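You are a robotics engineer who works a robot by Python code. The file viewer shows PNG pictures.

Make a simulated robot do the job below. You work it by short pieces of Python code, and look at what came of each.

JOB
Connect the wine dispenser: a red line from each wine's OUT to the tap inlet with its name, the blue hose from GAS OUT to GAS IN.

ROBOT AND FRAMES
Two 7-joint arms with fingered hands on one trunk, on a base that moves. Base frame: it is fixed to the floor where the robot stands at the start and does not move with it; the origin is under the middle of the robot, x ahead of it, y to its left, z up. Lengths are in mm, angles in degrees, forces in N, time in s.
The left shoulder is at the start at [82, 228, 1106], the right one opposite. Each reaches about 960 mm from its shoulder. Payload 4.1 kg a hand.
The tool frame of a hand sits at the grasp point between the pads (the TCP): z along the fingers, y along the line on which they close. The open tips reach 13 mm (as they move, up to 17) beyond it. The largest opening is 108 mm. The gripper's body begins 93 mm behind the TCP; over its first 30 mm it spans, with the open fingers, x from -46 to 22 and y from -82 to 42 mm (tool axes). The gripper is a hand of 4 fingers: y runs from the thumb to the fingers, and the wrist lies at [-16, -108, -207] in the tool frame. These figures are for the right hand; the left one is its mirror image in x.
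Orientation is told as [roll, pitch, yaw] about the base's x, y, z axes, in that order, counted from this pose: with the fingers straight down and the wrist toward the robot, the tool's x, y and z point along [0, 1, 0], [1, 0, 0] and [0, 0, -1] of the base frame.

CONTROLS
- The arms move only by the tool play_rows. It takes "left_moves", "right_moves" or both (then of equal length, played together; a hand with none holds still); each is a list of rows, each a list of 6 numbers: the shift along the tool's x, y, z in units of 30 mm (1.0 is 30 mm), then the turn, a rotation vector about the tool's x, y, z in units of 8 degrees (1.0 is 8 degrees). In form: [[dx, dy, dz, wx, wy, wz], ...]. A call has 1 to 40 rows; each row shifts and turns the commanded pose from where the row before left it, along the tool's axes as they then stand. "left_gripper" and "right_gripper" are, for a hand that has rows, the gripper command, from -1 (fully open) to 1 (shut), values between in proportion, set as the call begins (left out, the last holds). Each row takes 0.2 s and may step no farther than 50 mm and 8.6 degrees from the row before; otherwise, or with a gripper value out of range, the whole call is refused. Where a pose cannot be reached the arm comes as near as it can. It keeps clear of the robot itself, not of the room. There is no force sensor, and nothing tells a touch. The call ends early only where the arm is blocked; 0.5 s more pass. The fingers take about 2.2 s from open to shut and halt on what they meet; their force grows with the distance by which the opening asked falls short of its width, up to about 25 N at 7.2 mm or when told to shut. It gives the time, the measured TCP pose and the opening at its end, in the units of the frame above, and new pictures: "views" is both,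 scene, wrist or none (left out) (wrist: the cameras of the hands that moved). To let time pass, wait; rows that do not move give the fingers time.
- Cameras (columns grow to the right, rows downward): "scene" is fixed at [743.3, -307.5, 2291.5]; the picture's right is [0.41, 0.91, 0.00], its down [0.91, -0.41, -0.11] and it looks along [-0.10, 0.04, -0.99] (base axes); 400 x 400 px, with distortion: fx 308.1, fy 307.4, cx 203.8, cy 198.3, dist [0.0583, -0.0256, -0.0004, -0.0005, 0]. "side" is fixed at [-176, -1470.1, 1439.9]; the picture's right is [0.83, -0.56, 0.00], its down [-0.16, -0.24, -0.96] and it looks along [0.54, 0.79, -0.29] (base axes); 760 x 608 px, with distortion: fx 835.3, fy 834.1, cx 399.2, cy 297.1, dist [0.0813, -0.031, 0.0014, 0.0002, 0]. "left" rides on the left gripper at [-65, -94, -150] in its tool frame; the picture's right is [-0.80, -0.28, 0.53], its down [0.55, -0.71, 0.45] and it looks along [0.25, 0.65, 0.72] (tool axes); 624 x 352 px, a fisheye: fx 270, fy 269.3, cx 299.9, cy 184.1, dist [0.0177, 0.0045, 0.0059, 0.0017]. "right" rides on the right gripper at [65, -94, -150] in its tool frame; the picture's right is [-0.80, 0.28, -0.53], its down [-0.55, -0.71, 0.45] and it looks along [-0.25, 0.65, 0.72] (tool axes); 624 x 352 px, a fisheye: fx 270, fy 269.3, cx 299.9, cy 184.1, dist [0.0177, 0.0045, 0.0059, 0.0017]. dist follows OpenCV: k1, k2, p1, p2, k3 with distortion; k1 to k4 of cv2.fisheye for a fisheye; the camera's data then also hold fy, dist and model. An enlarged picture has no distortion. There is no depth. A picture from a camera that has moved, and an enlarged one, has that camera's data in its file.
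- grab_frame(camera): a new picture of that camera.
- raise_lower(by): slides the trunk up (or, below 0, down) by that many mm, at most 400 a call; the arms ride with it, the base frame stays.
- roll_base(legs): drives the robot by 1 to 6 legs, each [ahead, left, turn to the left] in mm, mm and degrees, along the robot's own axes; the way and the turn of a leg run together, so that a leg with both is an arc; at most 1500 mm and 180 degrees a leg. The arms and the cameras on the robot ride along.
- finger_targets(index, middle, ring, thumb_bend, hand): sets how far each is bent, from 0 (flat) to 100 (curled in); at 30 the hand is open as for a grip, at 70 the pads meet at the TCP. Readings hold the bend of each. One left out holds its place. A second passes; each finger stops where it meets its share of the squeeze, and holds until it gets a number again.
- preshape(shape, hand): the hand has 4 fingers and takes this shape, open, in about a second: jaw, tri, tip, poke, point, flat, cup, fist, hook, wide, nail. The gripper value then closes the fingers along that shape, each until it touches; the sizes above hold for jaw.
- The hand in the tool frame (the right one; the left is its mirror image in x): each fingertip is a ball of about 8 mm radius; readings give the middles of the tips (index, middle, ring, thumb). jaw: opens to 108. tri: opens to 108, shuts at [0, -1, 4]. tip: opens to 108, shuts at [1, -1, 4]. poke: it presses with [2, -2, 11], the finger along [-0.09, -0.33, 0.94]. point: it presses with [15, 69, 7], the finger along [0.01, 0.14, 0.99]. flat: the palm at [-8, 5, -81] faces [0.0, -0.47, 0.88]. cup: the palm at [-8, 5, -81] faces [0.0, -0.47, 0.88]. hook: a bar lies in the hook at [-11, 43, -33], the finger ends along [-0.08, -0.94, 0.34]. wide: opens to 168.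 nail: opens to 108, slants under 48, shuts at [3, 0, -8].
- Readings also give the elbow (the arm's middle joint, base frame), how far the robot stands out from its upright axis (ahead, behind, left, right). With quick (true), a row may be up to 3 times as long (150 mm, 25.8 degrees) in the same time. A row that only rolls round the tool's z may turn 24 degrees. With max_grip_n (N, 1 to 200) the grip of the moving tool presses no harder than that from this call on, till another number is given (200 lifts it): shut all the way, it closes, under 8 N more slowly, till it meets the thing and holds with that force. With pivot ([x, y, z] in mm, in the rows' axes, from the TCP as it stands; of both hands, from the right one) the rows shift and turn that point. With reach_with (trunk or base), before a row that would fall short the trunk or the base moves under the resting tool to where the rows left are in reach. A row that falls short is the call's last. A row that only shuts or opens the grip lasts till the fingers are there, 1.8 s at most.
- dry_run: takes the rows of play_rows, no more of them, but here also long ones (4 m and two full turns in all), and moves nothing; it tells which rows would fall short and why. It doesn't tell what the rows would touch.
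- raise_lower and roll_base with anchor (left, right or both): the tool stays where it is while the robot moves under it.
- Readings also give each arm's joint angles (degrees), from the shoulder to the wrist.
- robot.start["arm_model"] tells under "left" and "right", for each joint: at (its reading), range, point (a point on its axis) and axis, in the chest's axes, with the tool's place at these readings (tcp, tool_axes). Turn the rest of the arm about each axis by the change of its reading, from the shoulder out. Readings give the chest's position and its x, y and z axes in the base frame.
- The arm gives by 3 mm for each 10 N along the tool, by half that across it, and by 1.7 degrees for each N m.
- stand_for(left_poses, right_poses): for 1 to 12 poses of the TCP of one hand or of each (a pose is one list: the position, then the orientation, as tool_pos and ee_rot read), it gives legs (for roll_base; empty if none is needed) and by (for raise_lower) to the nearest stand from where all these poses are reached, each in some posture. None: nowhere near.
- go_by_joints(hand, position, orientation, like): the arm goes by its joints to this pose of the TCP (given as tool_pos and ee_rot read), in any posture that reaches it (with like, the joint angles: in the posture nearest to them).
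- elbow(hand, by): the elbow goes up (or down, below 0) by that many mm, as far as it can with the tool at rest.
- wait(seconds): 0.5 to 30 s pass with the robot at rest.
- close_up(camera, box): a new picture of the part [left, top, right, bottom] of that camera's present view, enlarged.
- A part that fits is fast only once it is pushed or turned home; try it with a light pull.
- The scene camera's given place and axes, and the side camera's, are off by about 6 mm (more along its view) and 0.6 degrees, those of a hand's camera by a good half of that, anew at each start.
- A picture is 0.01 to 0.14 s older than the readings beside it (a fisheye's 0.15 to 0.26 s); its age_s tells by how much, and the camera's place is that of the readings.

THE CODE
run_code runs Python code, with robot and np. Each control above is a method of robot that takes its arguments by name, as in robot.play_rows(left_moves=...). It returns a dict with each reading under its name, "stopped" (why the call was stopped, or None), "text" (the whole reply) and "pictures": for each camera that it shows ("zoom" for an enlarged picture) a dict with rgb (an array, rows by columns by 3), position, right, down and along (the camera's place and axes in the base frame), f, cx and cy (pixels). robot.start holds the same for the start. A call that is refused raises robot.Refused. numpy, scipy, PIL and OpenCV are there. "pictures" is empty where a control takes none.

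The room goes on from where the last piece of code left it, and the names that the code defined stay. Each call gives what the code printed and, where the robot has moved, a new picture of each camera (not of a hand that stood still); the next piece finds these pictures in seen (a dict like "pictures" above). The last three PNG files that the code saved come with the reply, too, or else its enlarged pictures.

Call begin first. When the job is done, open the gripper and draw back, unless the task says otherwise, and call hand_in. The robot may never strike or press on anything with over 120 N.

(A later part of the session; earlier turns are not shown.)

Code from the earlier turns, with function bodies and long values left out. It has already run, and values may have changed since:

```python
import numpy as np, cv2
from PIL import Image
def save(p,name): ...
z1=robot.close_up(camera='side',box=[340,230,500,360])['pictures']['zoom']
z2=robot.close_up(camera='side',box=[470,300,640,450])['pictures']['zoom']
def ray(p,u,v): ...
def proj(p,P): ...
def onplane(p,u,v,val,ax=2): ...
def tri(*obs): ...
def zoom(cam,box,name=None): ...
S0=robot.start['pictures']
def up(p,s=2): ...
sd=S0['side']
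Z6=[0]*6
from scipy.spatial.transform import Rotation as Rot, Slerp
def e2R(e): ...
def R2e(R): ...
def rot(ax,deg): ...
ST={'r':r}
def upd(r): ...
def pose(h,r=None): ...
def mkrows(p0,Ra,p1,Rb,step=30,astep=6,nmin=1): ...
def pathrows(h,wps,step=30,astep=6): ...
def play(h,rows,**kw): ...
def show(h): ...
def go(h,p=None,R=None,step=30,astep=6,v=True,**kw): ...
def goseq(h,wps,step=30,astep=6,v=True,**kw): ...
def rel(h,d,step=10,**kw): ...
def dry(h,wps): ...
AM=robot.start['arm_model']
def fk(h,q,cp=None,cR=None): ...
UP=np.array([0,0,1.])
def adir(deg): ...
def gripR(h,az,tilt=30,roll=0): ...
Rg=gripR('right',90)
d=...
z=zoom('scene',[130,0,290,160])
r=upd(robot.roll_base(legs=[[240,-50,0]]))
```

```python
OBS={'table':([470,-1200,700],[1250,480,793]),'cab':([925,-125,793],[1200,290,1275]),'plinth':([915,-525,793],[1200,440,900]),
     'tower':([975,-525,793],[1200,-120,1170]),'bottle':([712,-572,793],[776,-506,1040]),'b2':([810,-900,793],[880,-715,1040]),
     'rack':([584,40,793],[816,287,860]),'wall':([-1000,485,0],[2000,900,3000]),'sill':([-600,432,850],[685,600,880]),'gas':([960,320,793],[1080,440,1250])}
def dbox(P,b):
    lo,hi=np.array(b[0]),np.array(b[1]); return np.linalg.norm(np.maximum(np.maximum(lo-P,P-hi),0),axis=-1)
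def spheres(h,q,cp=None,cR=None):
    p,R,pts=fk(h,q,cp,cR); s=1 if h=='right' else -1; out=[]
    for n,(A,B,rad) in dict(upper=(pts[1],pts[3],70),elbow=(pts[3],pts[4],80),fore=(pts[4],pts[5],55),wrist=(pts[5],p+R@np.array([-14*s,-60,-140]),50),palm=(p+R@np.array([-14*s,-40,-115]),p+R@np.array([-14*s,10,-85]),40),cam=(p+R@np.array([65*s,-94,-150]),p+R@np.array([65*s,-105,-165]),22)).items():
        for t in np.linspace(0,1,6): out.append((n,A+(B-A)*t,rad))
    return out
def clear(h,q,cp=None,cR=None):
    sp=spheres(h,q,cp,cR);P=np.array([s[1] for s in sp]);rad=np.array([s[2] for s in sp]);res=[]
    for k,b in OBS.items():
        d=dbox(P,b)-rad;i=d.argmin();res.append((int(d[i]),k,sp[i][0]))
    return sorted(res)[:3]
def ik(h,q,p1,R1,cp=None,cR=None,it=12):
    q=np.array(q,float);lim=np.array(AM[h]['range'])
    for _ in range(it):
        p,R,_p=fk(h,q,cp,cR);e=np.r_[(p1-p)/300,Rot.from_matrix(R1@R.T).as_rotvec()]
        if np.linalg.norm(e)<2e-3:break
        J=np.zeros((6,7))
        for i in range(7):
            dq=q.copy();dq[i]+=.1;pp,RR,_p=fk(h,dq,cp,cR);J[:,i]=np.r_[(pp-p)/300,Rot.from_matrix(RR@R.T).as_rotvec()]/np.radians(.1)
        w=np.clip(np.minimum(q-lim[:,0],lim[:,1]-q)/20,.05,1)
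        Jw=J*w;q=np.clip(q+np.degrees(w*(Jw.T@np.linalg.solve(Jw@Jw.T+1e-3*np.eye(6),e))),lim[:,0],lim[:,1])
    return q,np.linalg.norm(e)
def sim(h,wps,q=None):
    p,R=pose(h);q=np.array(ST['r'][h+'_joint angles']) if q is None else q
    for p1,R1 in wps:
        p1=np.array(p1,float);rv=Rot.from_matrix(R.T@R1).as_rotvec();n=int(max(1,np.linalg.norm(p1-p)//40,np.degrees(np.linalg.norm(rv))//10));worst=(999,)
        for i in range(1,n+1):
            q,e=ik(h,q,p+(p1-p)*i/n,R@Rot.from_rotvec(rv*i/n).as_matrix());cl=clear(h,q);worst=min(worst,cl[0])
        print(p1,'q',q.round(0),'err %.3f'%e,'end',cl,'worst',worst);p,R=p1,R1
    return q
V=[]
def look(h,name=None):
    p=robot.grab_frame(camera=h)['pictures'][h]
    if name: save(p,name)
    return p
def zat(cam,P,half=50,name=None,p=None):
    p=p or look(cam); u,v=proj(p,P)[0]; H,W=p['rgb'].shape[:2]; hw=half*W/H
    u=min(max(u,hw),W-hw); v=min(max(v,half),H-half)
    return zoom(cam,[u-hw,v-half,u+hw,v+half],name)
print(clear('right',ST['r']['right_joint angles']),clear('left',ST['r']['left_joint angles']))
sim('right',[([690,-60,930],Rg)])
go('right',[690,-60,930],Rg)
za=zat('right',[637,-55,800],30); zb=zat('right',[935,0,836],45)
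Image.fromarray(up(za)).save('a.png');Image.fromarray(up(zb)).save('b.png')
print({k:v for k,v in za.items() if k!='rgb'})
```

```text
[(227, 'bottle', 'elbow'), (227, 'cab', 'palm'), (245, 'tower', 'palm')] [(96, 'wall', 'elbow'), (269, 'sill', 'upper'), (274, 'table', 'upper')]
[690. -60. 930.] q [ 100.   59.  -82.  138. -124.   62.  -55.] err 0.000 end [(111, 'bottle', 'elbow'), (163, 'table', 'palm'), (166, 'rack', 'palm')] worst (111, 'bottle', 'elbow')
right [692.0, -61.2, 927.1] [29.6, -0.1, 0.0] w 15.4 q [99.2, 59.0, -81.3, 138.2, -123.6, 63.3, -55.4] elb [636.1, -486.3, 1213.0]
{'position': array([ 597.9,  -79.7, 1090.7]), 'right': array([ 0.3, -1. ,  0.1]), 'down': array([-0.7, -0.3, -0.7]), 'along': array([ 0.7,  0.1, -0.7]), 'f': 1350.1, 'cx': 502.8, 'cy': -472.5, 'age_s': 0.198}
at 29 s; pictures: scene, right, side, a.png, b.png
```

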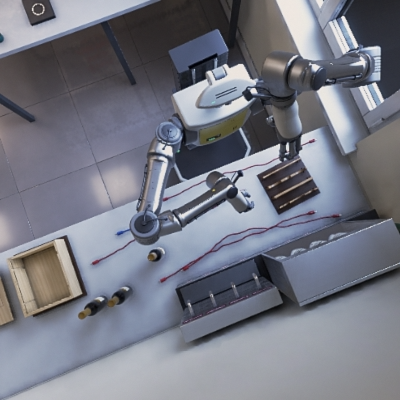

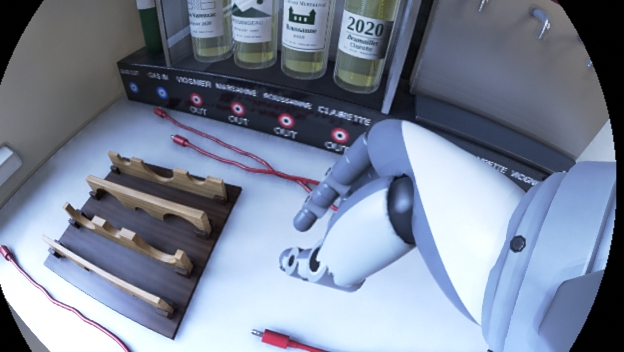

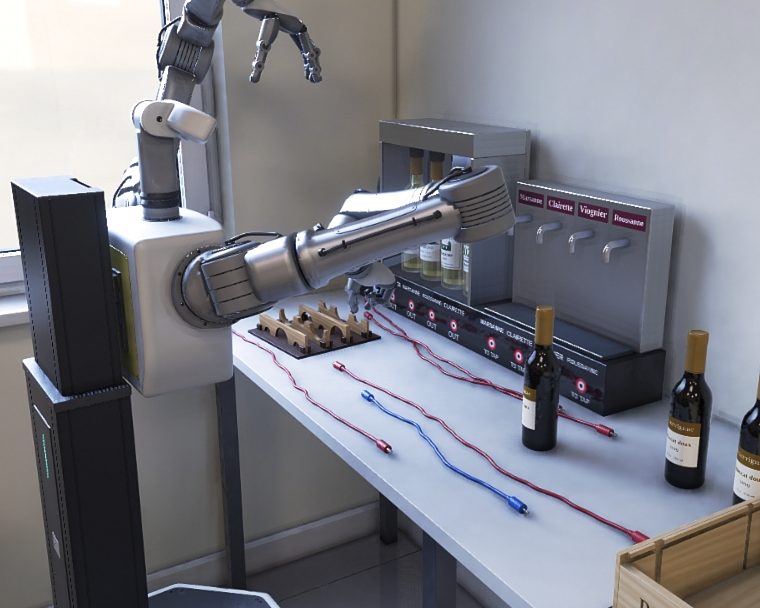

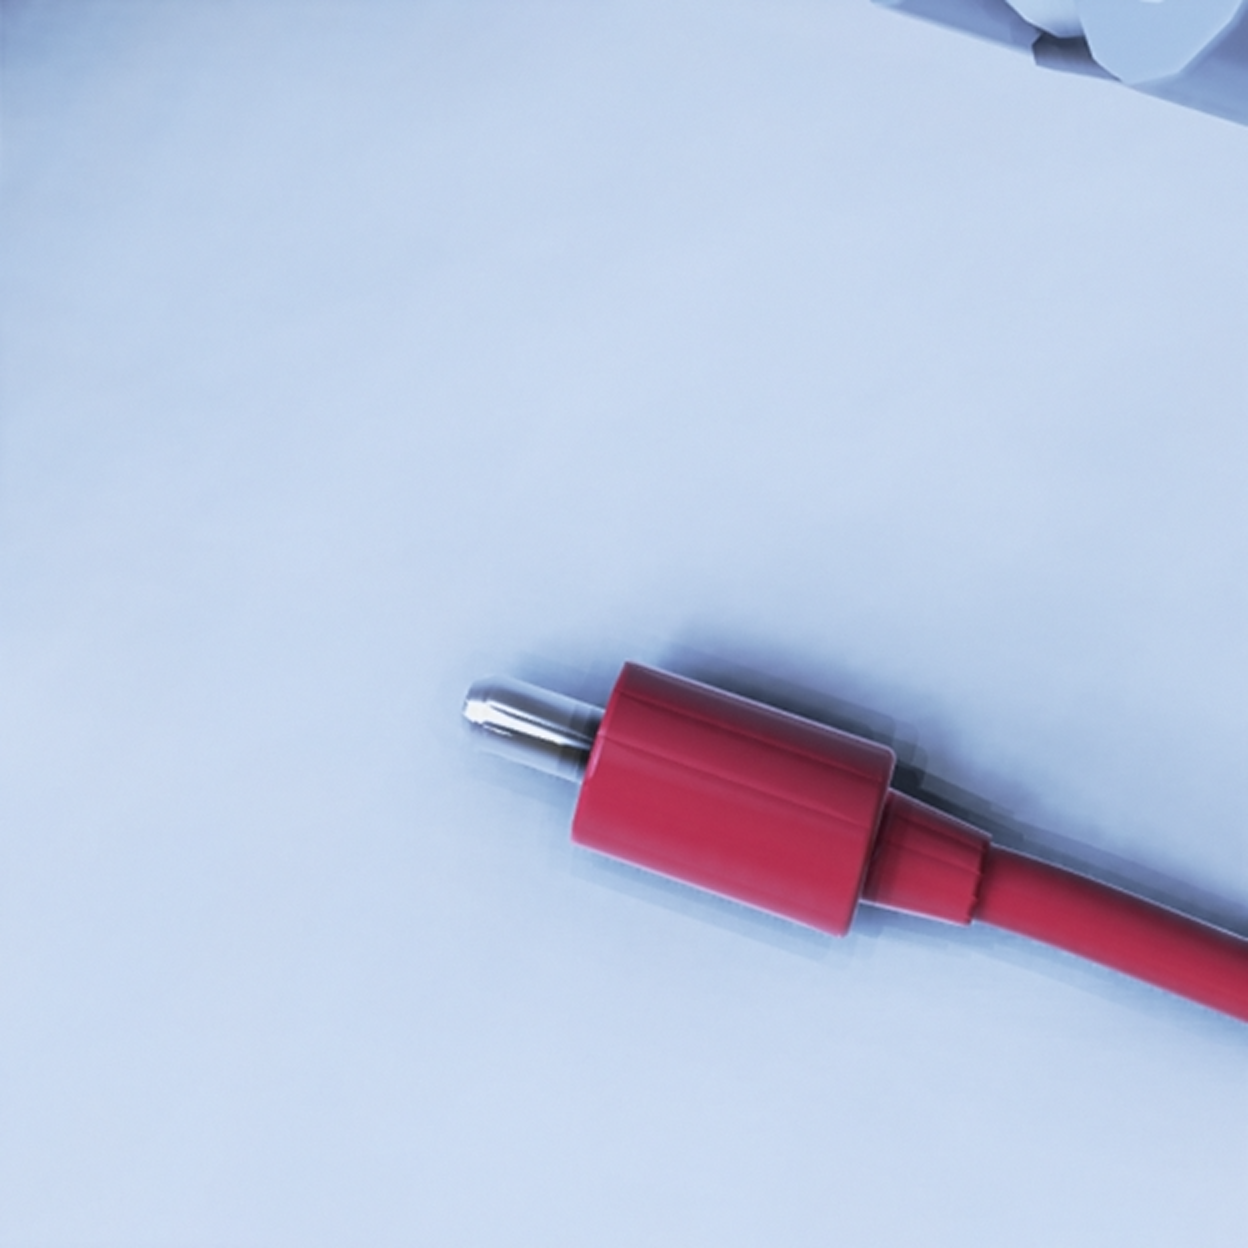

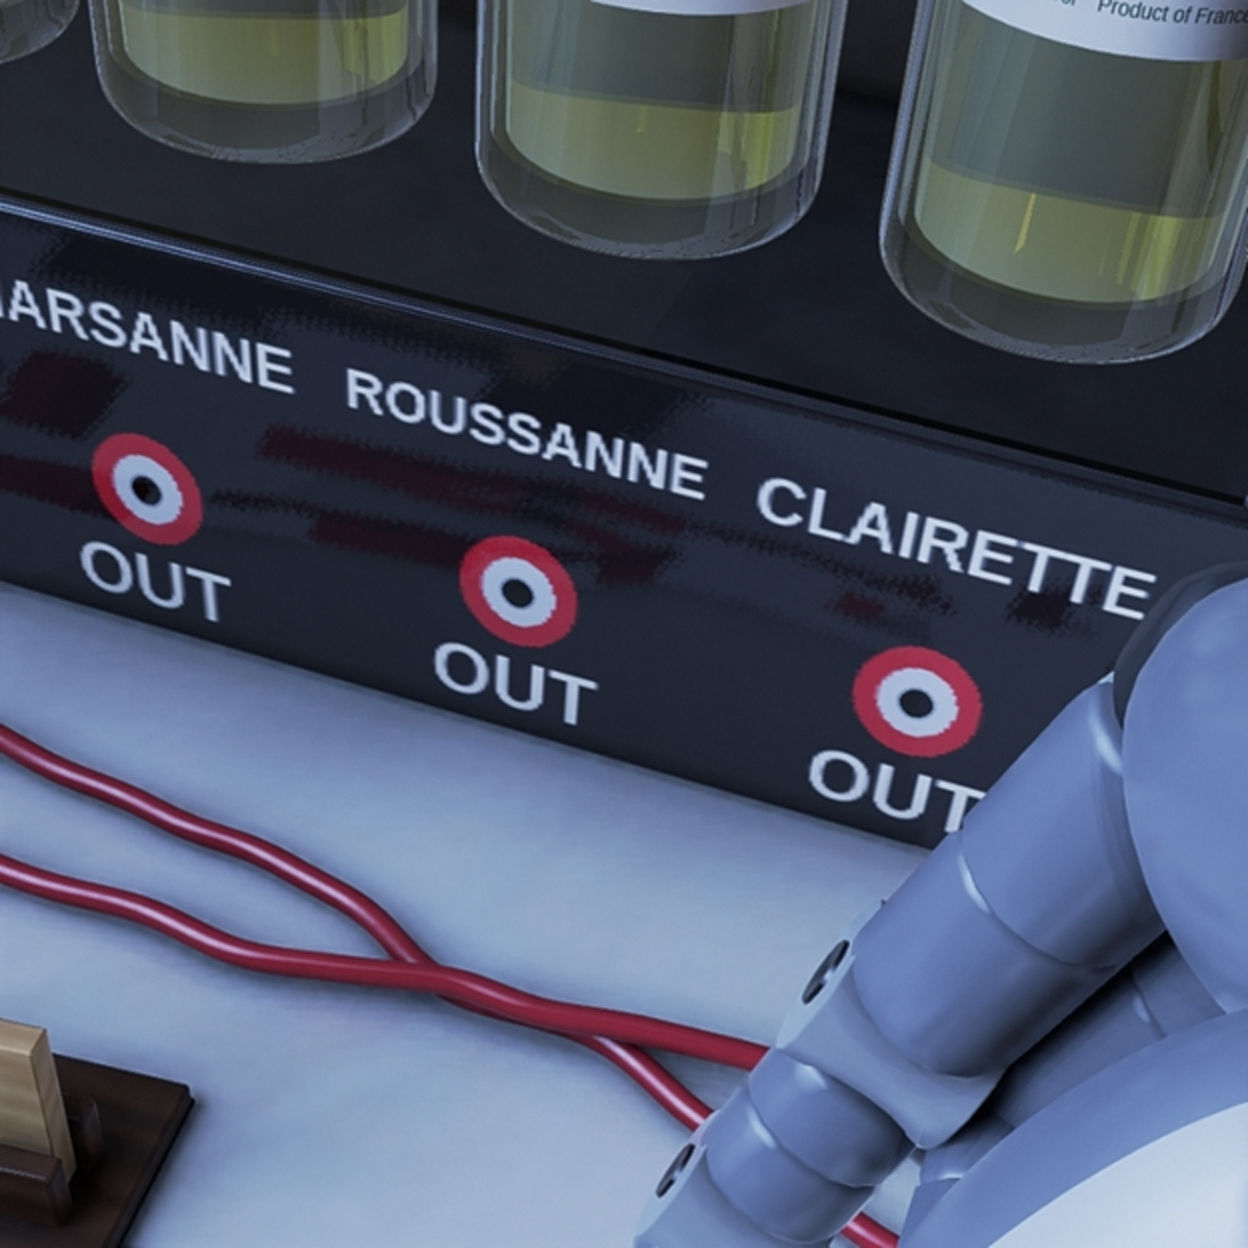

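```python
def zat(cam,P,half=50,name=None,p=None):
    p=p or look(cam); u,v=proj(p,P)[0]; H,W=p['rgb'].shape[:2]
    u=min(max(u,half),W-half); v=min(max(v,half),H-half)
    return zoom(cam,[u-half,v-half,u+half,v+half],name)
pts={k:onplane(za,u/2,v/2,801) for k,(u,v) in dict(tip=(464,706),f1=(626,661),f2=(572,842),b1=(894,752),b2=(845,937),s1=(991,836),s2=(970,923),p1=(605,709),p2=(583,781),c1=(1200,917),c2=(1170,990)).items()}
for k,v in pts.items(): print(k,v)
D=lambda a,b:np.linalg.norm(pts[a]-pts[b]).round(1)
print('dia',D('f1','f2'),D('b1','b2'),'len',D('f1','b1'),D('f2','b2'),'pin',D('p1','p2'),np.linalg.norm(pts['tip']-(pts['f1']+pts['f2'])/2),'cord',D('c1','c2'))
def redmask(im):
    im=im.astype(float); return (im[...,0]>1.55*im[...,1]+10)&(im[...,0]>1.25*im[...,2])
def bluemask(im):
    im=im.astype(float); return (im[...,2]>2.2*im[...,0]+10)&(im[...,2]>110)
def rings(z,col='red'):
    m=(redmask if col=='red' else bluemask)(z['rgb']).astype(np.uint8)
    cs,hi=cv2.findContours(m,cv2.RETR_CCOMP,cv2.CHAIN_APPROX_NONE);out=[]
    for i,cn in enumerate(cs):
        if hi[0][i][3]>=0 and len(cn)>25:
            par=cs[hi[0][i][3]];e=cv2.fitEllipse(cn);E=cv2.fitEllipse(par)
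            if .15<cv2.contourArea(cn)/cv2.contourArea(par)<.6: out.append((np.array(e[0]),np.array(E[0]),np.array(E[1])))
    return out
print(rings(zb));print(rings(z1));print(rings(z1,'blue'));print(rings(z2))
print(tri((zb,147/2,489/2),(z1,340,351)),tri((zb,518/2,591/2),(z1,435,396)),tri((zb,916/2,701/2),(z1,537,445)))
```

```text
tip [638.7 -36.3 801. ]
f1 [646.4 -49.1 801. ]
f2 [631.8 -49.8 801. ]
b1 [646.9 -75.3 801. ]
b2 [632.2 -75.5 801. ]
s1 [643.2 -85.7 801. ]
s2 [636.4 -85.8 801. ]
p1 [642.3 -48.7 801. ]
p2 [636.4 -49.  801. ]
c1 [ 642.8 -105.4  801. ]
c2 [ 636.9 -104.1  801. ]
dia 14.7 14.6 len 26.2 25.7 pin 5.9 13.169290170568473 cord 6.1
[(array([458. , 350.8]), array([458.1, 350.3]), array([53.5, 65.4])), (array([258.7, 295.7]), array([258.5, 294.9]), array([49.2, 64.9])), (array([ 73.3, 244.4]), array([ 72.8, 243.9]), array([44.1, 64.8]))]
[(array([713.1, 528.7]), array([712.9, 528.3]), array([35.4, 61.9])), (array([536.9, 445.1]), array([537.1, 444.9]), array([31.8, 57. ])), (array([434.5, 396.5]), array([434.5, 396.1]), array([29.4, 56.6])), (array([339.5, 351.5]), array([339.7, 351.5]), array([27. , 53.1])), (array([251.2, 309.6]), array([251.3, 309.7]), array([25.1, 51.9]))]
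[(array([169.1, 270.6]), array([169.1, 270.5]), array([22.7, 48.3])), (array([ 92.1, 234.1]), array([ 92.4, 234.1]), array([19.9, 45.1]))]
[(array([485.4, 346. ]), array([485.5, 346. ]), array([40.4, 62.3])), (array([235.2, 227.6]), array([235.1, 226.9]), array([33.9, 56.3])), (array([125.6, 175.5]), array([125.5, 175. ]), array([30.6, 54. ]))]
(array([932.5, 109.5, 845.3]), [3.2, 3.2]) (array([930.1,  23.6, 843.8]), [2.7, 2.7]) (array([927.1, -63.1, 842.3]), [2.3, 2.3])
at 29 s; pictures: none, as the robot has not moved
```

```python
NAMES=['GO','GI','VO','MO','RO','CO','MT','CT','VT','RT']
dn=adir(-2.2); du=adir(87.8)
PORT={}
for n,s in zip(NAMES[:6],[430,344,258,172,86,0]): PORT[n]=np.array([927.,-63,842])+du*s
for n,s in zip(NAMES[6:],[130,221,312,403]): PORT[n]=np.array([927.,-63,842])-du*s
def corr(p): return p
def detect(cam,names=NAMES,half=30,tol=25):
    p=look(cam);obs=[];H,W=p['rgb'].shape[:2]
    for n in names:
        u,v=proj(corr(p),PORT[n])[0]
        if not(12<u<W-12 and 12<v<H-12): continue
        d=PORT[n]-p['position']
        if d@p['along']/np.linalg.norm(d)<0.45: continue
        u=min(max(u,half),W-half); v=min(max(v,half),H-half)
        z=zoom(cam,[u-half,v-half,u+half,v+half]); best=None
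        for ci,co,ax in rings(z,'blue' if n[0]=='G' else 'red'):
            o,dd=ray(corr(z),*co); e=np.linalg.norm(np.cross(PORT[n]-o,dd))
            if e<tol and np.linalg.norm(ci-co)<0.035*ax[1] and (best is None or e<best[0]): best=(e,(ci+co)/2)
        if best:
            u,v=best[1]; obs.append((n,np.array([(u-z['cx'])/z['f'],(v-z['cy'])/z['f']]),z))
    return dict(cam=cam,p={k:v for k,v in p.items() if k!='rgb'},obs=[(n,xy,{k:v for k,v in z.items() if k!='rgb'}) for n,xy,z in obs],r={k:v for k,v in ST['r'].items() if k!='pictures'})
V=[detect('right')]; print([o[0] for o in V[-1]['obs']])
np.set_printoptions(precision=4); print(V[0]['p'],V[0]['obs'][0]); np.set_printoptions(precision=1)
wps=[([790,-40,900],gripR('right',90,30)),([790,-30,900],gripR('right',45,30)),([800,100,920],gripR('right',30,35,20)),([800,-40,880],gripR('right',0,40,20)),([790,-200,900],gripR('right',0,40)),([800,-300,930],gripR('right',30,30)),([720,-250,920],gripR('right',60,40,-20))]
sim('right',wps)
```

```text
['GO', 'GI', 'VO', 'MO', 'RO', 'CO']
{'position': array([ 597.9,  -79.7, 1090.7]), 'right': array([ 0.2819, -0.957 ,  0.0686]), 'down': array([-0.7045, -0.255 , -0.6623]), 'along': array([ 0.6513,  0.1384, -0.7461]), 'f': 270.0, 'cx': 299.9, 'cy': 184.1, 'fy': 269.3, 'dist': array([0.0177, 0.0045, 0.0059, 0.0017]), 'model': 'fisheye', 'age_s': 0.198} ('GO', array([-0.7349, -0.4285]), {'position': array([ 597.9,  -79.7, 1090.7]), 'right': array([ 0.2819, -0.957 ,  0.0686]), 'down': array([-0.7045, -0.255 , -0.6623]), 'along': array([ 0.6513,  0.1384, -0.7461]), 'f': 1590.3, 'cx': 1519.0, 'cy': 987.7, 'age_s': 0.198})
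[790. -40. 900.] q [  96.   55.  -86.  120. -124.   52.  -67.] err 0.000 end [(78, 'bottle', 'elbow'), (85, 'cab', 'palm'), (92, 'plinth', 'palm')] worst (78, 'bottle', 'elbow')
[790. -30. 900.] q [  99.   35.  -82.  117. -123.   97.  -23.] err 0.000 end [(117, 'rack', 'palm'), (126, 'cab', 'palm'), (130, 'bottle', 'elbow')] worst (81, 'bottle', 'elbow')
[800. 100. 920.] q [  97.   20.  -72.   96. -117.   97.  -10.] err 0.000 end [(74, 'rack', 'palm'), (109, 'cab', 'elbow'), (129, 'plinth', 'palm')] worst (74, 'rack', 'palm')
[800. -40. 880.] q [  94.   27.  -80.  106. -115.  108.   24.] err 0.000 end [(85, 'rack', 'palm'), (96, 'table', 'palm'), (123, 'cab', 'elbow')] worst (65, 'rack', 'palm')
[ 790. -200.  900.] q [ 102.   42.  -95.  119. -112.  110.   18.] err 0.000 end [(123, 'table', 'palm'), (124, 'bottle', 'elbow'), (158, 'plinth', 'palm')] worst (103, 'table', 'palm')
[ 800. -300.  930.] q [  87.   76.  -75.  130. -123.   92.  -36.] err 0.001 end [(79, 'bottle', 'elbow'), (144, 'plinth', 'palm'), (163, 'table', 'palm')] worst (70, 'bottle', 'elbow')
[ 720. -250.  920.] q [  96.  112. -147.  144.  -53.  -50. -172.] err 1.553 end [(54, 'bottle', 'palm'), (129, 'table', 'wrist'), (226, 'plinth', 'palm')] worst (54, 'bottle', 'palm')
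at 29 s; pictures: 052_zoom.png, 053_zoom.png, 054_zoom.png
```

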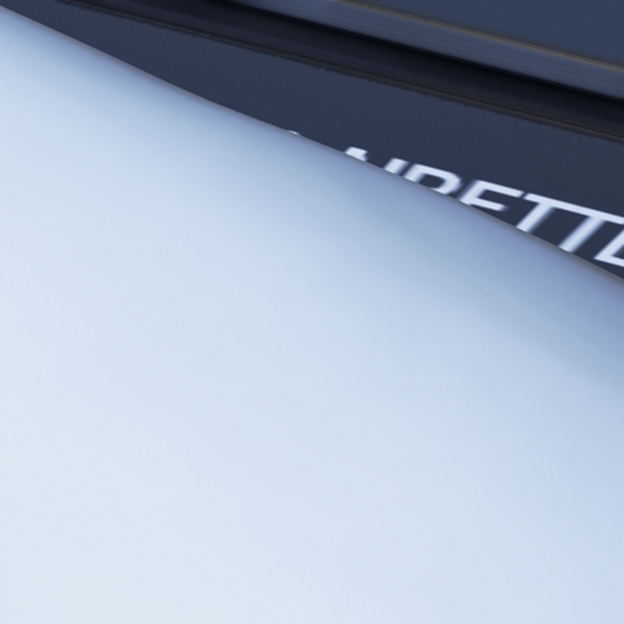

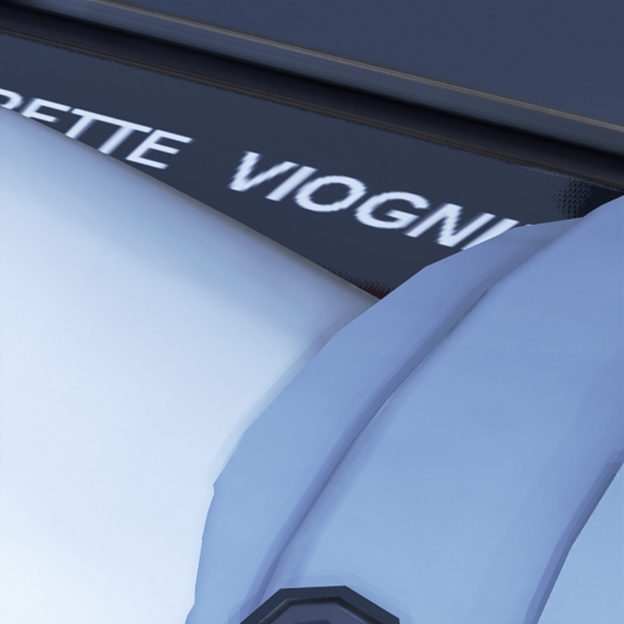

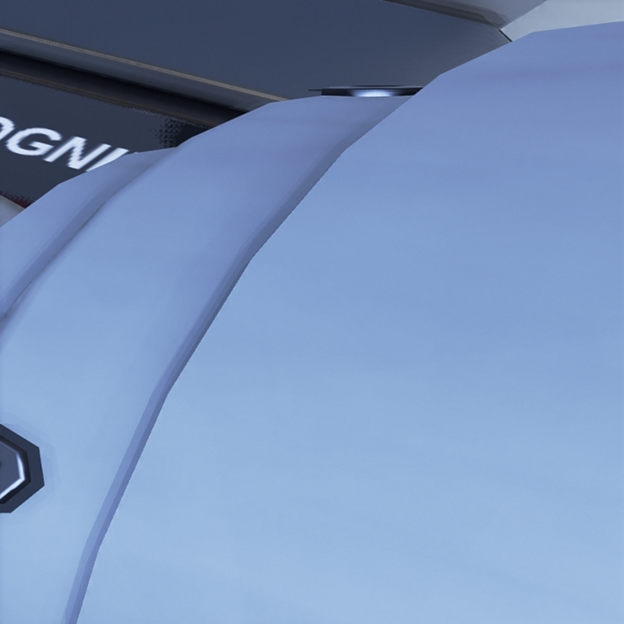

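```python
def blank(): Image.fromarray(np.zeros((8,8,3),np.uint8)).save('a.png')
r=upd(robot.raise_lower(by=110)); V.append(detect('right'))
q=sim('right',wps[:6])
for p,R in wps[:6]:
    go('right',p,R); upd(robot.wait(seconds=.5)); V.append(detect('right')); print([o[0] for o in V[-1]['obs']],clear('right',ST['r']['right_joint angles']))
blank()
```

```text
[790. -40. 900.] q [  85.   49.  -90.  118. -142.   51.  -59.] err 0.000 end [(85, 'cab', 'palm'), (92, 'plinth', 'palm'), (109, 'bottle', 'elbow')] worst (85, 'cab', 'palm')
[790. -30. 900.] q [  81.   30.  -81.  115. -141.  101.  -25.] err 0.000 end [(117, 'rack', 'palm'), (118, 'bottle', 'elbow'), (126, 'cab', 'palm')] worst (95, 'cab', 'palm')
[800. 100. 920.] q [  78.   14.  -68.   96. -136.  101.  -13.] err 0.000 end [(74, 'rack', 'palm'), (112, 'cab', 'elbow'), (129, 'plinth', 'palm')] worst (74, 'rack', 'palm')
[800. -40. 880.] q [  76.   23.  -77.  104. -134.  111.   20.] err 0.000 end [(85, 'rack', 'palm'), (96, 'table', 'palm'), (126, 'bottle', 'elbow')] worst (65, 'rack', 'palm')
[ 790. -200.  900.] q [  87.   36.  -96.  115. -126.  112.   21.] err 0.000 end [(123, 'table', 'palm'), (128, 'bottle', 'elbow'), (158, 'plinth', 'palm')] worst (103, 'table', 'palm')
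[ 800. -300.  930.] q [  59.   68.  -60.  131. -142.   97.  -38.] err 0.002 end [(60, 'bottle', 'elbow'), (144, 'plinth', 'palm'), (163, 'table', 'palm')] worst (51, 'bottle', 'elbow')
right [788.8, -40.5, 900.2] [30.0, -0.1, 0.1] w 15.4 q [84.2, 49.0, -89.2, 119.2, -142.0, 52.5, -59.7] elb [674.7, -460.9, 1216.5]
['GO', 'GI', 'VO', 'MO', 'RO'] [(90, 'cab', 'palm'), (98, 'plinth', 'palm'), (105, 'bottle', 'elbow')]
right [789.5, -29.7, 899.7] [29.9, -0.2, -45.0] w 15.4 q [82.7, 29.3, -83.1, 115.4, -140.3, 100.9, -23.0] elb [711.3, -343.3, 1172.3]
['VO', 'MO', 'RO', 'CO', 'VT'] [(117, 'rack', 'palm'), (128, 'cab', 'palm'), (130, 'bottle', 'elbow')]
right [797.9, 97.8, 921.3] [35.0, 20.3, -60.2] w 15.4 q [83.1, 15.7, -73.4, 96.5, -131.3, 97.3, -8.8] elb [717.3, -255.1, 1150.4]
['GO', 'GI', 'VO', 'MO', 'RO', 'CO', 'MT', 'CT'] [(77, 'rack', 'palm'), (110, 'cab', 'elbow'), (133, 'plinth', 'palm')]
right [804.6, -39.2, 880.8] [40.0, 20.0, -89.9] w 15.4 q [86.9, 22.5, -89.2, 101.9, -123.5, 100.6, 28.2] elb [717.3, -293.5, 1183.0]
['RO', 'CO', 'MT', 'CT', 'VT'] [(86, 'rack', 'palm'), (98, 'table', 'palm'), (117, 'cab', 'elbow')]
right [790.2, -199.8, 899.5] [40.0, 0.6, -89.9] w 15.4 q [98.9, 32.5, -109.5, 114.9, -116.9, 100.4, 29.5] elb [709.5, -334.7, 1270.0]
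['MT', 'CT', 'VT'] [(124, 'table', 'palm'), (152, 'cab', 'elbow'), (161, 'plinth', 'palm')]
right [799.2, -302.0, 930.5] [29.6, -0.3, -60.2] w 15.4 q [108.9, 59.4, -122.9, 129.3, -134.4, 74.0, -4.6] elb [623.6, -480.3, 1357.4]
['CO', 'MT', 'CT', 'VT', 'RT'] [(129, 'bottle', 'palm'), (147, 'plinth', 'palm'), (166, 'table', 'palm')]
at 46 s; pictures: scene, right, left, side, a.png
```

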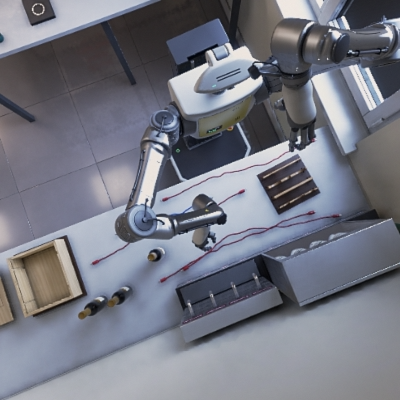

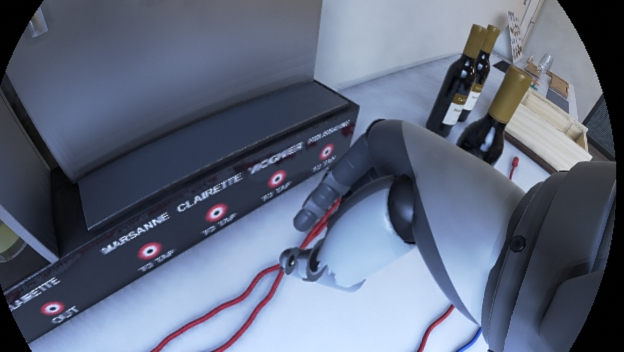

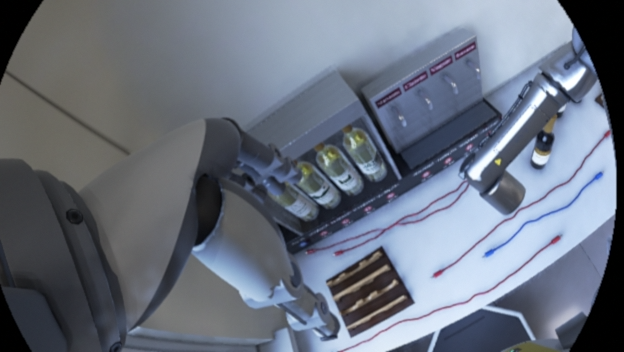

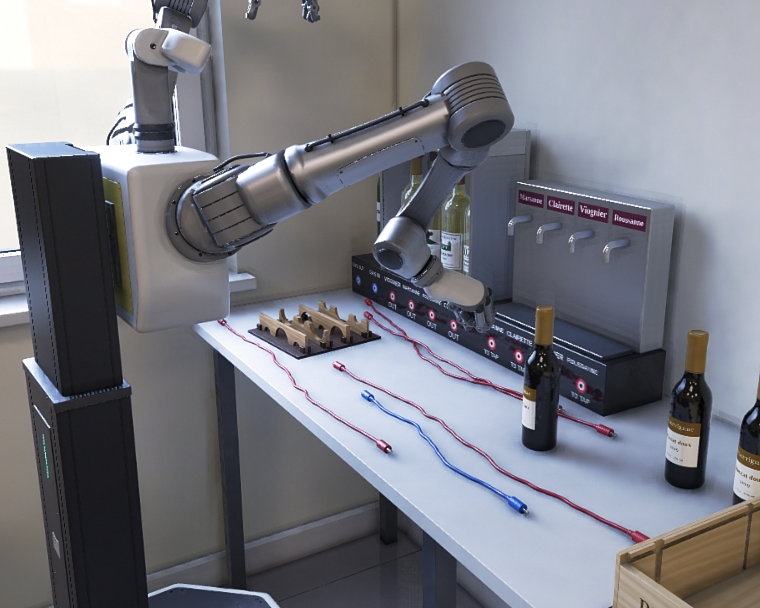

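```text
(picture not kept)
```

```python
from scipy.optimize import least_squares
def camR(p): return np.stack([p['right'],p['down'],p['along']],1)
CAL={k:np.zeros(6) for k in ['right','left','side','scene']}
def applyc(p,c6):
    R=camR(p); return np.array(p['position'])+R@c6[:3], R@Rot.from_rotvec(np.radians(c6[3:])).as_matrix()
def ports_from(x):
    o=x[:3];u=adir(90+x[3]);P={}
    for n,s in zip(NAMES,[x[7],x[6],3*x[4],2*x[4],x[4],0,-x[8],-x[8]-x[5],-x[8]-2*x[5],-x[8]-3*x[5]]): P[n]=o+u*s
    return P
def ba(V,sp=1.2,sr=.2):
    cams=['right','left','side']
    def res(x,det=False):
        P=ports_from(x[:9]);out=[];dd=[]
        for j,cn in enumerate(cams):
            c6=x[9+6*j:15+6*j];out+=list(c6/np.array([2,2,2,.25,.25,.25] if cn!='side' else [5,5,9,.5,.5,.5]))
        for i,v in enumerate(V):
            j=cams.index(v['cam']);e=x[27+6*i:33+6*i]
            o,R=applyc(v['p'],x[9+6*j:15+6*j])
            if v['cam']!='side':
                t=np.array(v['r'][v['cam']+'_tool_pos']);dR=Rot.from_rotvec(np.radians(e[3:])).as_matrix();o=t+e[:3]+dR@(o-t);R=dR@R
            out+=list(e/np.array([sp]*3+[sr]*3))
            for n,xy,_z in v['obs']:
                c=R.T@(P[n]-o);er=(c[:2]-xy*c[2])*c[2]/np.linalg.norm(c);out+=list(er/(.25 if v['cam']!='side' else .5));dd.append((i,n,er.round(2)))
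        return dd if det else np.array(out)
    x0=np.r_[927,-63,842,-2.2,86,91,344,430,130,np.zeros(18+6*len(V))]
    s=least_squares(res,x0,loss='soft_l1',f_scale=2)
    return s.x,res(s.x,True),np.sqrt(np.diag(np.linalg.inv(s.jac.T@s.jac)))
def sideview():
    obs=[]
    for z,col,ns in [(z1,'red',['MT','CO','RO','MO','VO']),(z1,'blue',['GI','GO']),(z2,'red',['RT','CT','MT'])]:
        for (ci,co,ax),n in zip(rings(z,col),ns):
            u,v=(ci+co)/2;obs.append((n,np.array([(u-z['cx'])/z['f'],(v-z['cy'])/z['f']]),None))
    return dict(cam='side',p={k:v for k,v in z1.items() if k!='rgb'},obs=obs)
VS=sideview()
x,dd,sg=ba(V+[VS]);np.set_printoptions(precision=2)
print(x[:9],sg[:9]);print(x[9:27].reshape(3,6));print(x[27:].reshape(-1,6));print('rms',np.sqrt(np.mean([d[2]**2 for d in dd])),[d for d in dd if abs(d[2]).max()>.5])
```

```text
[934.44 -61.16 837.6   -3.18  90.07  90.07 360.33 450.4  140.11] [1.29 0.96 2.33 0.17 0.38 0.38 1.59 2.06 0.56]
[[-2.42 -0.78 -1.89 -0.2   0.02 -0.18]
 [ 0.    0.   -0.    0.    0.   -0.  ]
 [ 0.34  0.93  2.01  0.02  0.18  0.25]]
[[-0.91 -0.02 -0.18 -0.07  0.06  0.04]
 [ 0.04 -0.94  0.12 -0.09 -0.02  0.05]
 [ 0.04  0.7  -0.44 -0.03  0.03 -0.01]
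 [-0.44  0.93  0.71 -0.09 -0.03  0.01]
 [ 0.99 -0.85 -0.91  0.02  0.02  0.04]
 [ 0.28 -0.36  0.4   0.06 -0.03 -0.09]
 [-0.35  0.29 -1.    0.06  0.07  0.02]
 [ 0.34  0.22  1.46  0.   -0.09 -0.01]
 [ 0.    0.    0.    0.    0.    0.  ]]
rms 0.04146360776911205 []
at 46 s; pictures: none, as the robot has not moved
```

```python
np.set_printoptions(precision=1)
PORT=ports_from(x[:9]); CAL['right']=x[9:15]; CAL['side']=x[21:27]
go('right',[720,-380,1130],gripR('right',60,20))
wl=[([700,0,1200],gripR('left',-90,20)),([740,-80,960],gripR('left',-90,30)),([800,-150,900],gripR('left',-90,30)),([790,-100,900],gripR('left',-45,30)),([790,-250,920],gripR('left',-30,35,20)),([800,-100,890],gripR('left',0,40,20)),([800,100,950],gripR('left',0,35)),([780,50,960],gripR('left',-60,10))]
sim('left',wl)
```

```text
right [717.2, -377.8, 1129.0] [19.8, -0.3, -30.1] w 15.4 q [135.2, 108.0, -117.6, 131.1, -99.7, 66.1, -92.7] elb [353.7, -641.9, 1330.4]
[ 700.    0. 1200.] q [  78.   42.  -21.  124. -107.  115.  -93.] err 0.000 end [(63, 'wall', 'elbow'), (154, 'cab', 'elbow'), (192, 'gas', 'elbow')] worst (63, 'wall', 'elbow')
[740. -80. 960.] q [  25.   -2.   -9.  130. -164.  108. -141.] err 0.002 end [(-29, 'rack', 'elbow'), (-28, 'table', 'elbow'), (135, 'cab', 'palm')] worst (-50, 'rack', 'elbow')
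[ 800. -150.  900.] q [  31.    4.  -22.  112. -164.   89. -130.] err 0.000 end [(-51, 'rack', 'elbow'), (-9, 'table', 'elbow'), (75, 'cab', 'palm')] worst (-51, 'rack', 'elbow')
[ 790. -100.  900.] q [  59.   20.  -57.  115. -163.  115.  -51.] err 0.007 end [(72, 'rack', 'elbow'), (125, 'cab', 'palm'), (129, 'plinth', 'palm')] worst (-30, 'rack', 'elbow')
[ 790. -250.  920.] q [  62.   -1.  -50.   93. -162.  114.  -34.] err 0.001 end [(66, 'rack', 'elbow'), (133, 'table', 'elbow'), (138, 'plinth', 'palm')] worst (66, 'rack', 'elbow')
[ 800. -100.  890.] q [  75.   16.  -73.   98. -137.  115.   16.] err 0.000 end [(96, 'rack', 'palm'), (106, 'table', 'palm'), (118, 'cab', 'elbow')] worst (96, 'rack', 'palm')
[800. 100. 950.] q [  88.   40.  -87.  114. -121.  115.   10.] err 0.000 end [(102, 'wall', 'elbow'), (111, 'rack', 'palm'), (117, 'cab', 'elbow')] worst (75, 'rack', 'palm')
[780.  50. 960.] q [  61.   42.  -46.  123. -138.  114.  -78.] err 0.000 end [(39, 'wall', 'elbow'), (110, 'cab', 'palm'), (134, 'sill', 'elbow')] worst (37, 'wall', 'elbow')
at 49 s; pictures: scene, right, side
```

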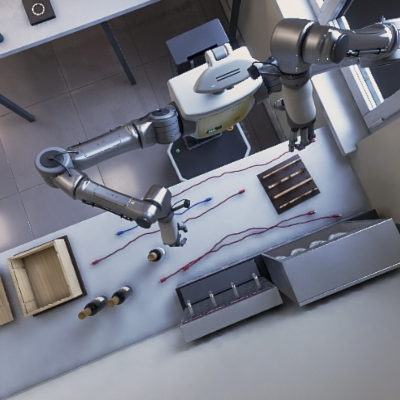

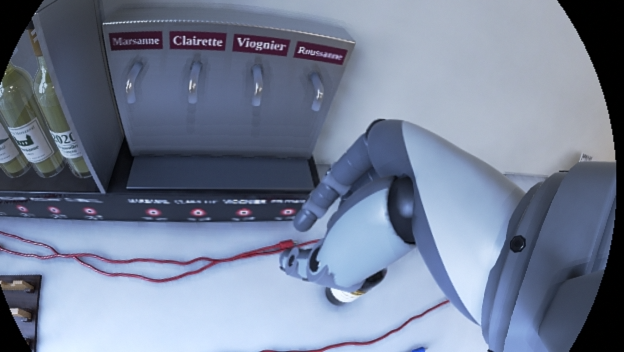

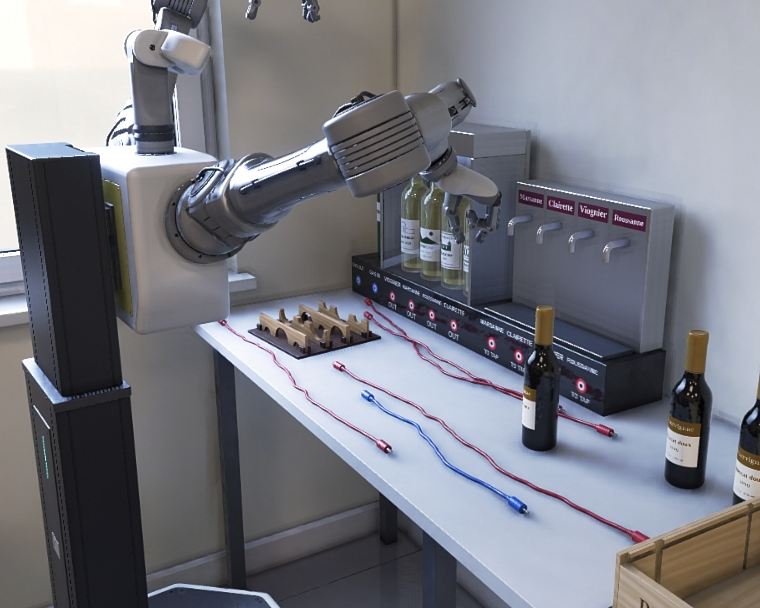

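```python
for v in V: print(v['r']['right_tool_pos'],v['r']['right_ee_rot'],v['r']['chest position'])
ARM=('upper','elbow','fore','wrist')
def clear2(h,q,skip=()):
    sp=[s for s in spheres(h,q) if s[0] not in skip];P=np.array([s[1] for s in sp]);rad=np.array([s[2] for s in sp]);res=[]
    for k,b in OBS.items():
        d=dbox(P,b)-rad;i=d.argmin();res.append((int(d[i]),k,sp[i][0]))
    return sorted(res)
CMD={}
def cmd(h): return CMD[h] if CMD.get(h) is not None else pose(h)
def mv(h,p=None,R=None,step=30,astep=6,chunk=6,margin=25,hmargin=5,v=True,**kw):
    p0,Ra=cmd(h);p=p0 if p is None else np.array(p,float);R=Ra if R is None else R
    rows=mkrows(p0,Ra,p,R,step,astep);n=len(rows);rv=Rot.from_matrix(Ra.T@R).as_rotvec()
    at=lambda i:(p0+(p-p0)*i/n,Ra@Rot.from_rotvec(rv*i/n).as_matrix())
    for i in range(0,n,chunk):
        j=min(n,i+chunk);q=np.array(ST['r'][h+'_joint angles'])
        for k in range(i+1,j+1):
            q,e=ik(h,q,*at(k));ca=clear2(h,q,('palm','cam'))[0];ch=clear2(h,q,ARM)[0]
            if ca[0]<margin or ch[0]<hmargin or e>.03:
                show(h);raise RuntimeError(f'guard: row {k}/{n} {ca} {ch} err {e:.3f} q {q.round(0)}')
        r=upd(robot.play_rows(**{h+'_moves':rows[i:j]},**kw));CMD[h]=at(j)
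        pm,Rm=pose(h);ae=np.degrees(np.linalg.norm(Rot.from_matrix(Rm.T@CMD[h][1]).as_rotvec()))
        if r.get('stopped') or np.linalg.norm(pm-CMD[h][0])>10 or ae>4:
            print(r['text']);CMD[h]=None;raise RuntimeError('off')
    if v: show(h);print('   err',pose(h)[0]-CMD[h][0],clear2(h,ST['r'][h+'_joint angles'])[:2])
    return r
def mr(h,d,step=10,**kw): return mv(h,cmd(h)[0]+np.array(d,float),None,step=step,**kw)
def base(ahead,left,turn=0):
    r=upd(robot.roll_base(legs=[[ahead,left,turn]]));CMD.clear();print('base',r['robot x, y, heading'],r['stands out'])
def trunk(by):
    r=upd(robot.raise_lower(by=by));CMD.clear();print('chest',r['chest position'])
def elb(h,by):
    r=upd(robot.elbow(hand=h,by=by));show(h);print(clear2(h,r[h+'_joint angles'])[:2])
def grip(h,g,n=2,**kw):
    r=upd(robot.play_rows(**{h+'_moves':[Z6]*n,h+'_gripper':g},**kw));print(h,'w',r[h+'_grip_width'],r[h+'_fingertips'][0],r[h+'_fingertips'][3]);return r
base(0,-150)
upd(robot.preshape(shape='tip',hand='left'));grip('left',.5)
show('right');show('left')
wl=[([700,-50,1350],gripR('left',-60,20)),([760,-50,1100],gripR('left',-45,20)),([790,-100,920],gripR('left',-45,30)),([800,-150,900],gripR('left',-90,30))]
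sim('left',wl)
```

```text
[692.0, -61.2, 927.1] [29.6, -0.1, 0.0] [245.6, -49.9, 1066.4]
[692.2, -60.6, 1037.8] [29.6, -0.1, 0.0] [246.7, -49.4, 1179.4]
[788.9, -40.8, 900.3] [30.0, -0.1, 0.1] [244.2, -50.0, 1178.2]
[789.4, -29.9, 899.7] [29.9, -0.2, -45.0] [246.4, -48.9, 1181.2]
[797.8, 97.8, 921.3] [35.0, 20.3, -60.2] [245.9, -48.7, 1179.1]
[804.6, -39.2, 880.9] [40.0, 19.9, -89.9] [245.1, -49.1, 1180.1]
[790.3, -199.6, 899.6] [40.0, 0.6, -89.9] [246.3, -50.0, 1176.2]
[799.6, -301.7, 930.6] [29.8, -0.3, -60.0] [247.3, -50.5, 1179.9]
base [236.6, -205.0, -0.2] [513.0, 289.0, 431.0, 678.0]
left w 27.9 [-0.1, 21.2, 4.0] [1.2, -22.6, 2.8]
right [716.1, -535.0, 1129.2] [20.0, -0.1, -30.4] w 15.4 q [135.1, 108.0, -117.6, 131.0, -99.6, 65.8, -92.8] elb [353.7, -795.7, 1334.1]
left [573.2, -149.8, 1496.6] [0.0, 0.1, -0.1] w 27.9 q [145.5, 56.4, -64.7, 84.6, -68.4, 115.4, -112.1] elb [492.1, 154.1, 1536.8]
[ 700.  -50. 1350.] q [108.  68. -42. 110. -89. 115. -79.] err 0.000 end [(139, 'wall', 'elbow'), (240, 'cab', 'palm'), (334, 'gas', 'elbow')] worst (139, 'wall', 'elbow')
[ 760.  -50. 1100.] q [  80.   58.  -47.  128. -115.  115.  -54.] err 0.000 end [(143, 'wall', 'elbow'), (147, 'cab', 'palm'), (220, 'tower', 'palm')] worst (135, 'wall', 'elbow')
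[ 790. -100.  920.] q [  40.   36.  -35.  131. -163.  113.  -71.] err 0.001 end [(22, 'rack', 'elbow'), (89, 'table', 'elbow'), (126, 'cab', 'palm')] worst (22, 'rack', 'elbow')
[ 800. -150.  900.] q [  19.  -10.   12.  121. -163.  100. -168.] err 0.001 end [(-43, 'table', 'elbow'), (-12, 'rack', 'elbow'), (74, 'cab', 'palm')] worst (-47, 'table', 'elbow')
at 55 s; pictures: scene, right, left, side
```

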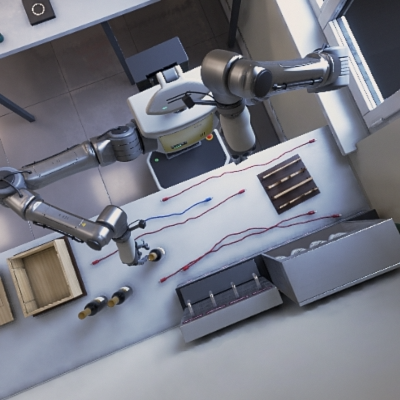

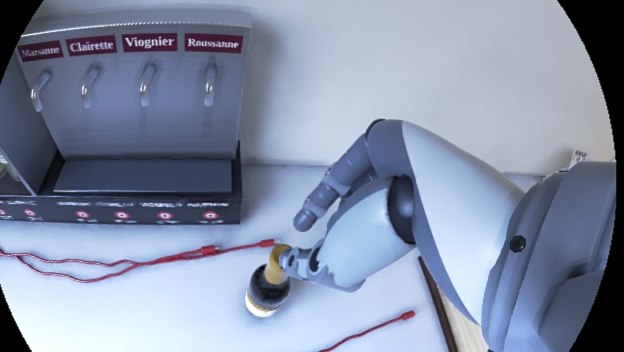

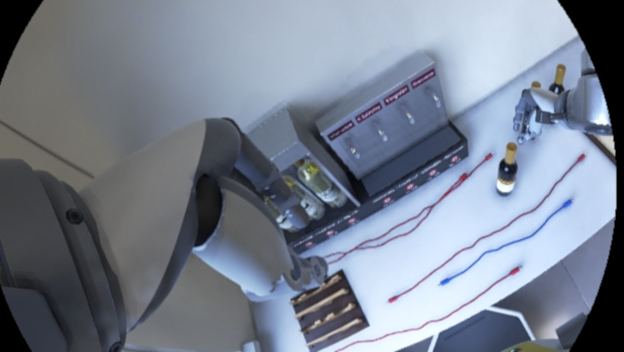

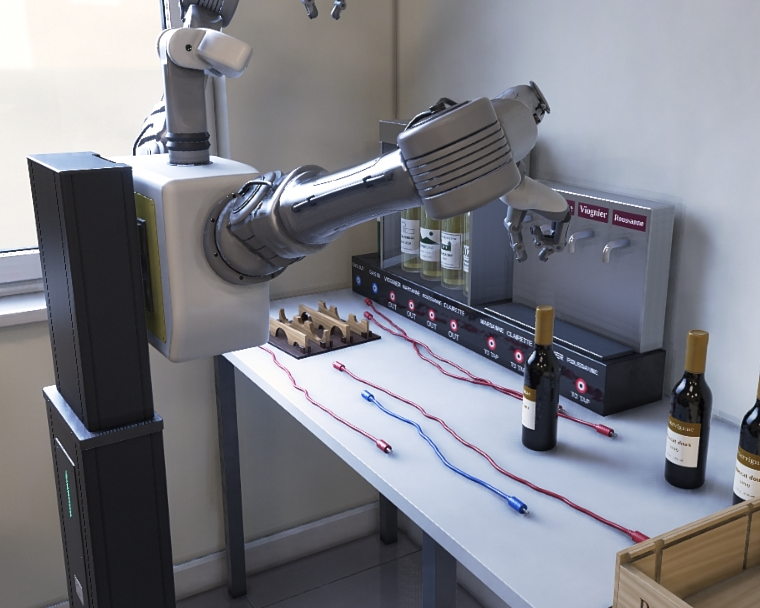

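```python
def ik(h,q,p1,R1,cp=None,cR=None,it=12):
    q=np.array(q,float);lim=np.array(AM[h]['range'])
    for _ in range(it):
        p,R,pts=fk(h,q,cp,cR);e=np.r_[(p1-p)/300,Rot.from_matrix(R1@R.T).as_rotvec()]
        if np.linalg.norm(e)<2e-3:break
        J=np.zeros((6,7))
        for i in range(7):
            dq=q.copy();dq[i]+=.1;pp,RR,_p=fk(h,dq,cp,cR);J[:,i]=np.r_[(pp-p)/300,Rot.from_matrix(RR@R.T).as_rotvec()]/np.radians(.1)
        w=np.ones(7)
        for _2 in range(2):
            Jw=J*w;dq=np.degrees(w*(Jw.T@np.linalg.solve(Jw@Jw.T+1e-3*np.eye(6),e)))
            w=np.minimum(w,np.clip(np.where(dq<0,q-lim[:,0],lim[:,1]-q)/20,.05,1))
        q=np.clip(q+dq,lim[:,0],lim[:,1])
    return q,np.linalg.norm(e)
mv('right',[640,-560,1260],gripR('right',90,20))
for p,R in wl:
    mv('left',p,R)
    if p[2]<1200:
        upd(robot.wait(seconds=.5)); V.append(detect('left')); print([o[0] for o in V[-1]['obs']])
blank()
```

```text
right [638.5, -556.8, 1260.3] [20.2, -0.1, 0.0] w 15.4 q [146.1, 120.5, -109.6, 117.8, -67.5, 78.0, -144.6] elb [300.0, -810.1, 1279.2]
   err [-1.5  3.2  0.3] [(264, 'bottle', 'palm'), (318, 'b2', 'palm')]
left [700.4, -50.4, 1353.2] [-19.9, 0.0, 30.0] w 27.9 q [134.5, 77.6, -79.7, 110.5, -78.4, 94.2, -81.8] elb [478.3, 279.3, 1457.6]
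   err [ 0.4 -0.4  3.2] [(123, 'wall', 'elbow'), (244, 'cab', 'palm')]
left [760.5, -49.6, 1100.9] [-20.1, -0.1, 44.9] w 27.9 q [116.2, 66.6, -93.6, 128.4, -104.4, 85.0, -42.3] elb [577.0, 249.7, 1401.7]
   err [0.5 0.4 0.9] [(150, 'cab', 'palm'), (156, 'wall', 'elbow')]
['MO', 'RO', 'CO', 'MT', 'CT', 'VT']
left [791.5, -100.8, 921.5] [-29.8, -0.1, 44.6] w 27.9 q [96.7, 48.0, -101.1, 127.5, -135.8, 83.8, -15.0] elb [679.2, 179.1, 1286.0]
   err [ 1.5 -0.8  1.5] [(119, 'rack', 'palm'), (126, 'cab', 'palm')]
['GO', 'GI', 'RO', 'CO', 'MT', 'CT', 'VT']
left [801.0, -151.0, 898.1] [-29.7, -0.1, 0.1] w 27.9 q [98.7, 53.7, -110.0, 120.8, -149.1, 39.3, -44.6] elb [655.7, 210.1, 1301.6]
   err [ 1.  -1.  -1.9] [(76, 'cab', 'palm'), (85, 'plinth', 'palm')]
['MT', 'CT', 'VT', 'RT']
at 70 s; pictures: scene, right, left, side, a.png
```

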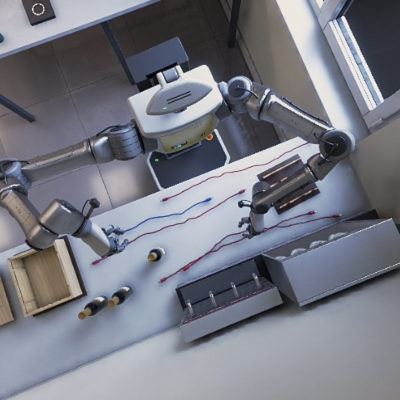

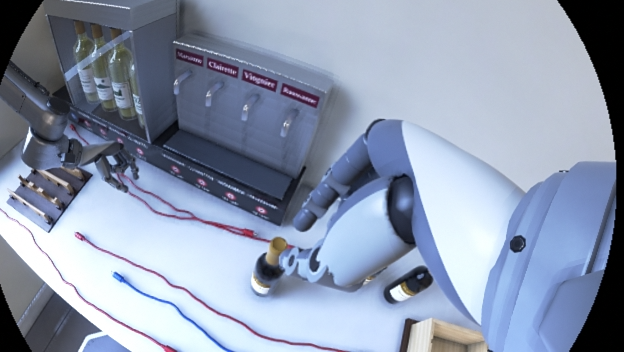

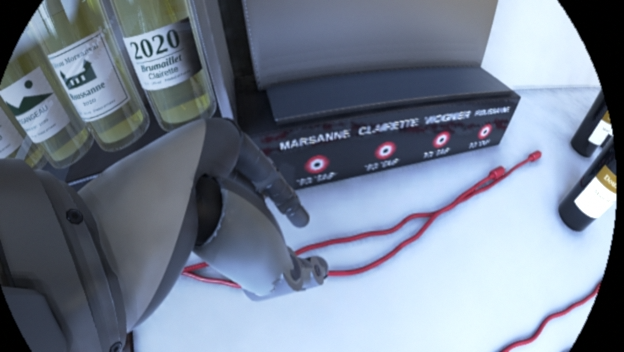

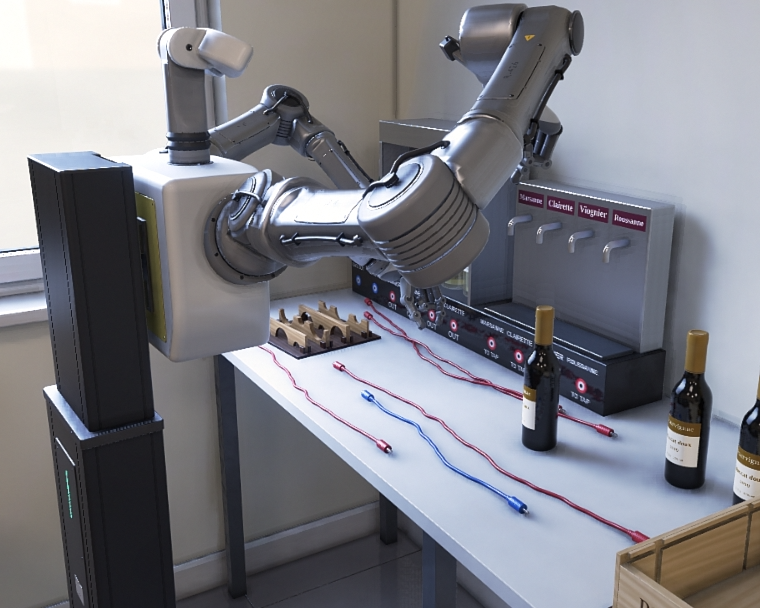

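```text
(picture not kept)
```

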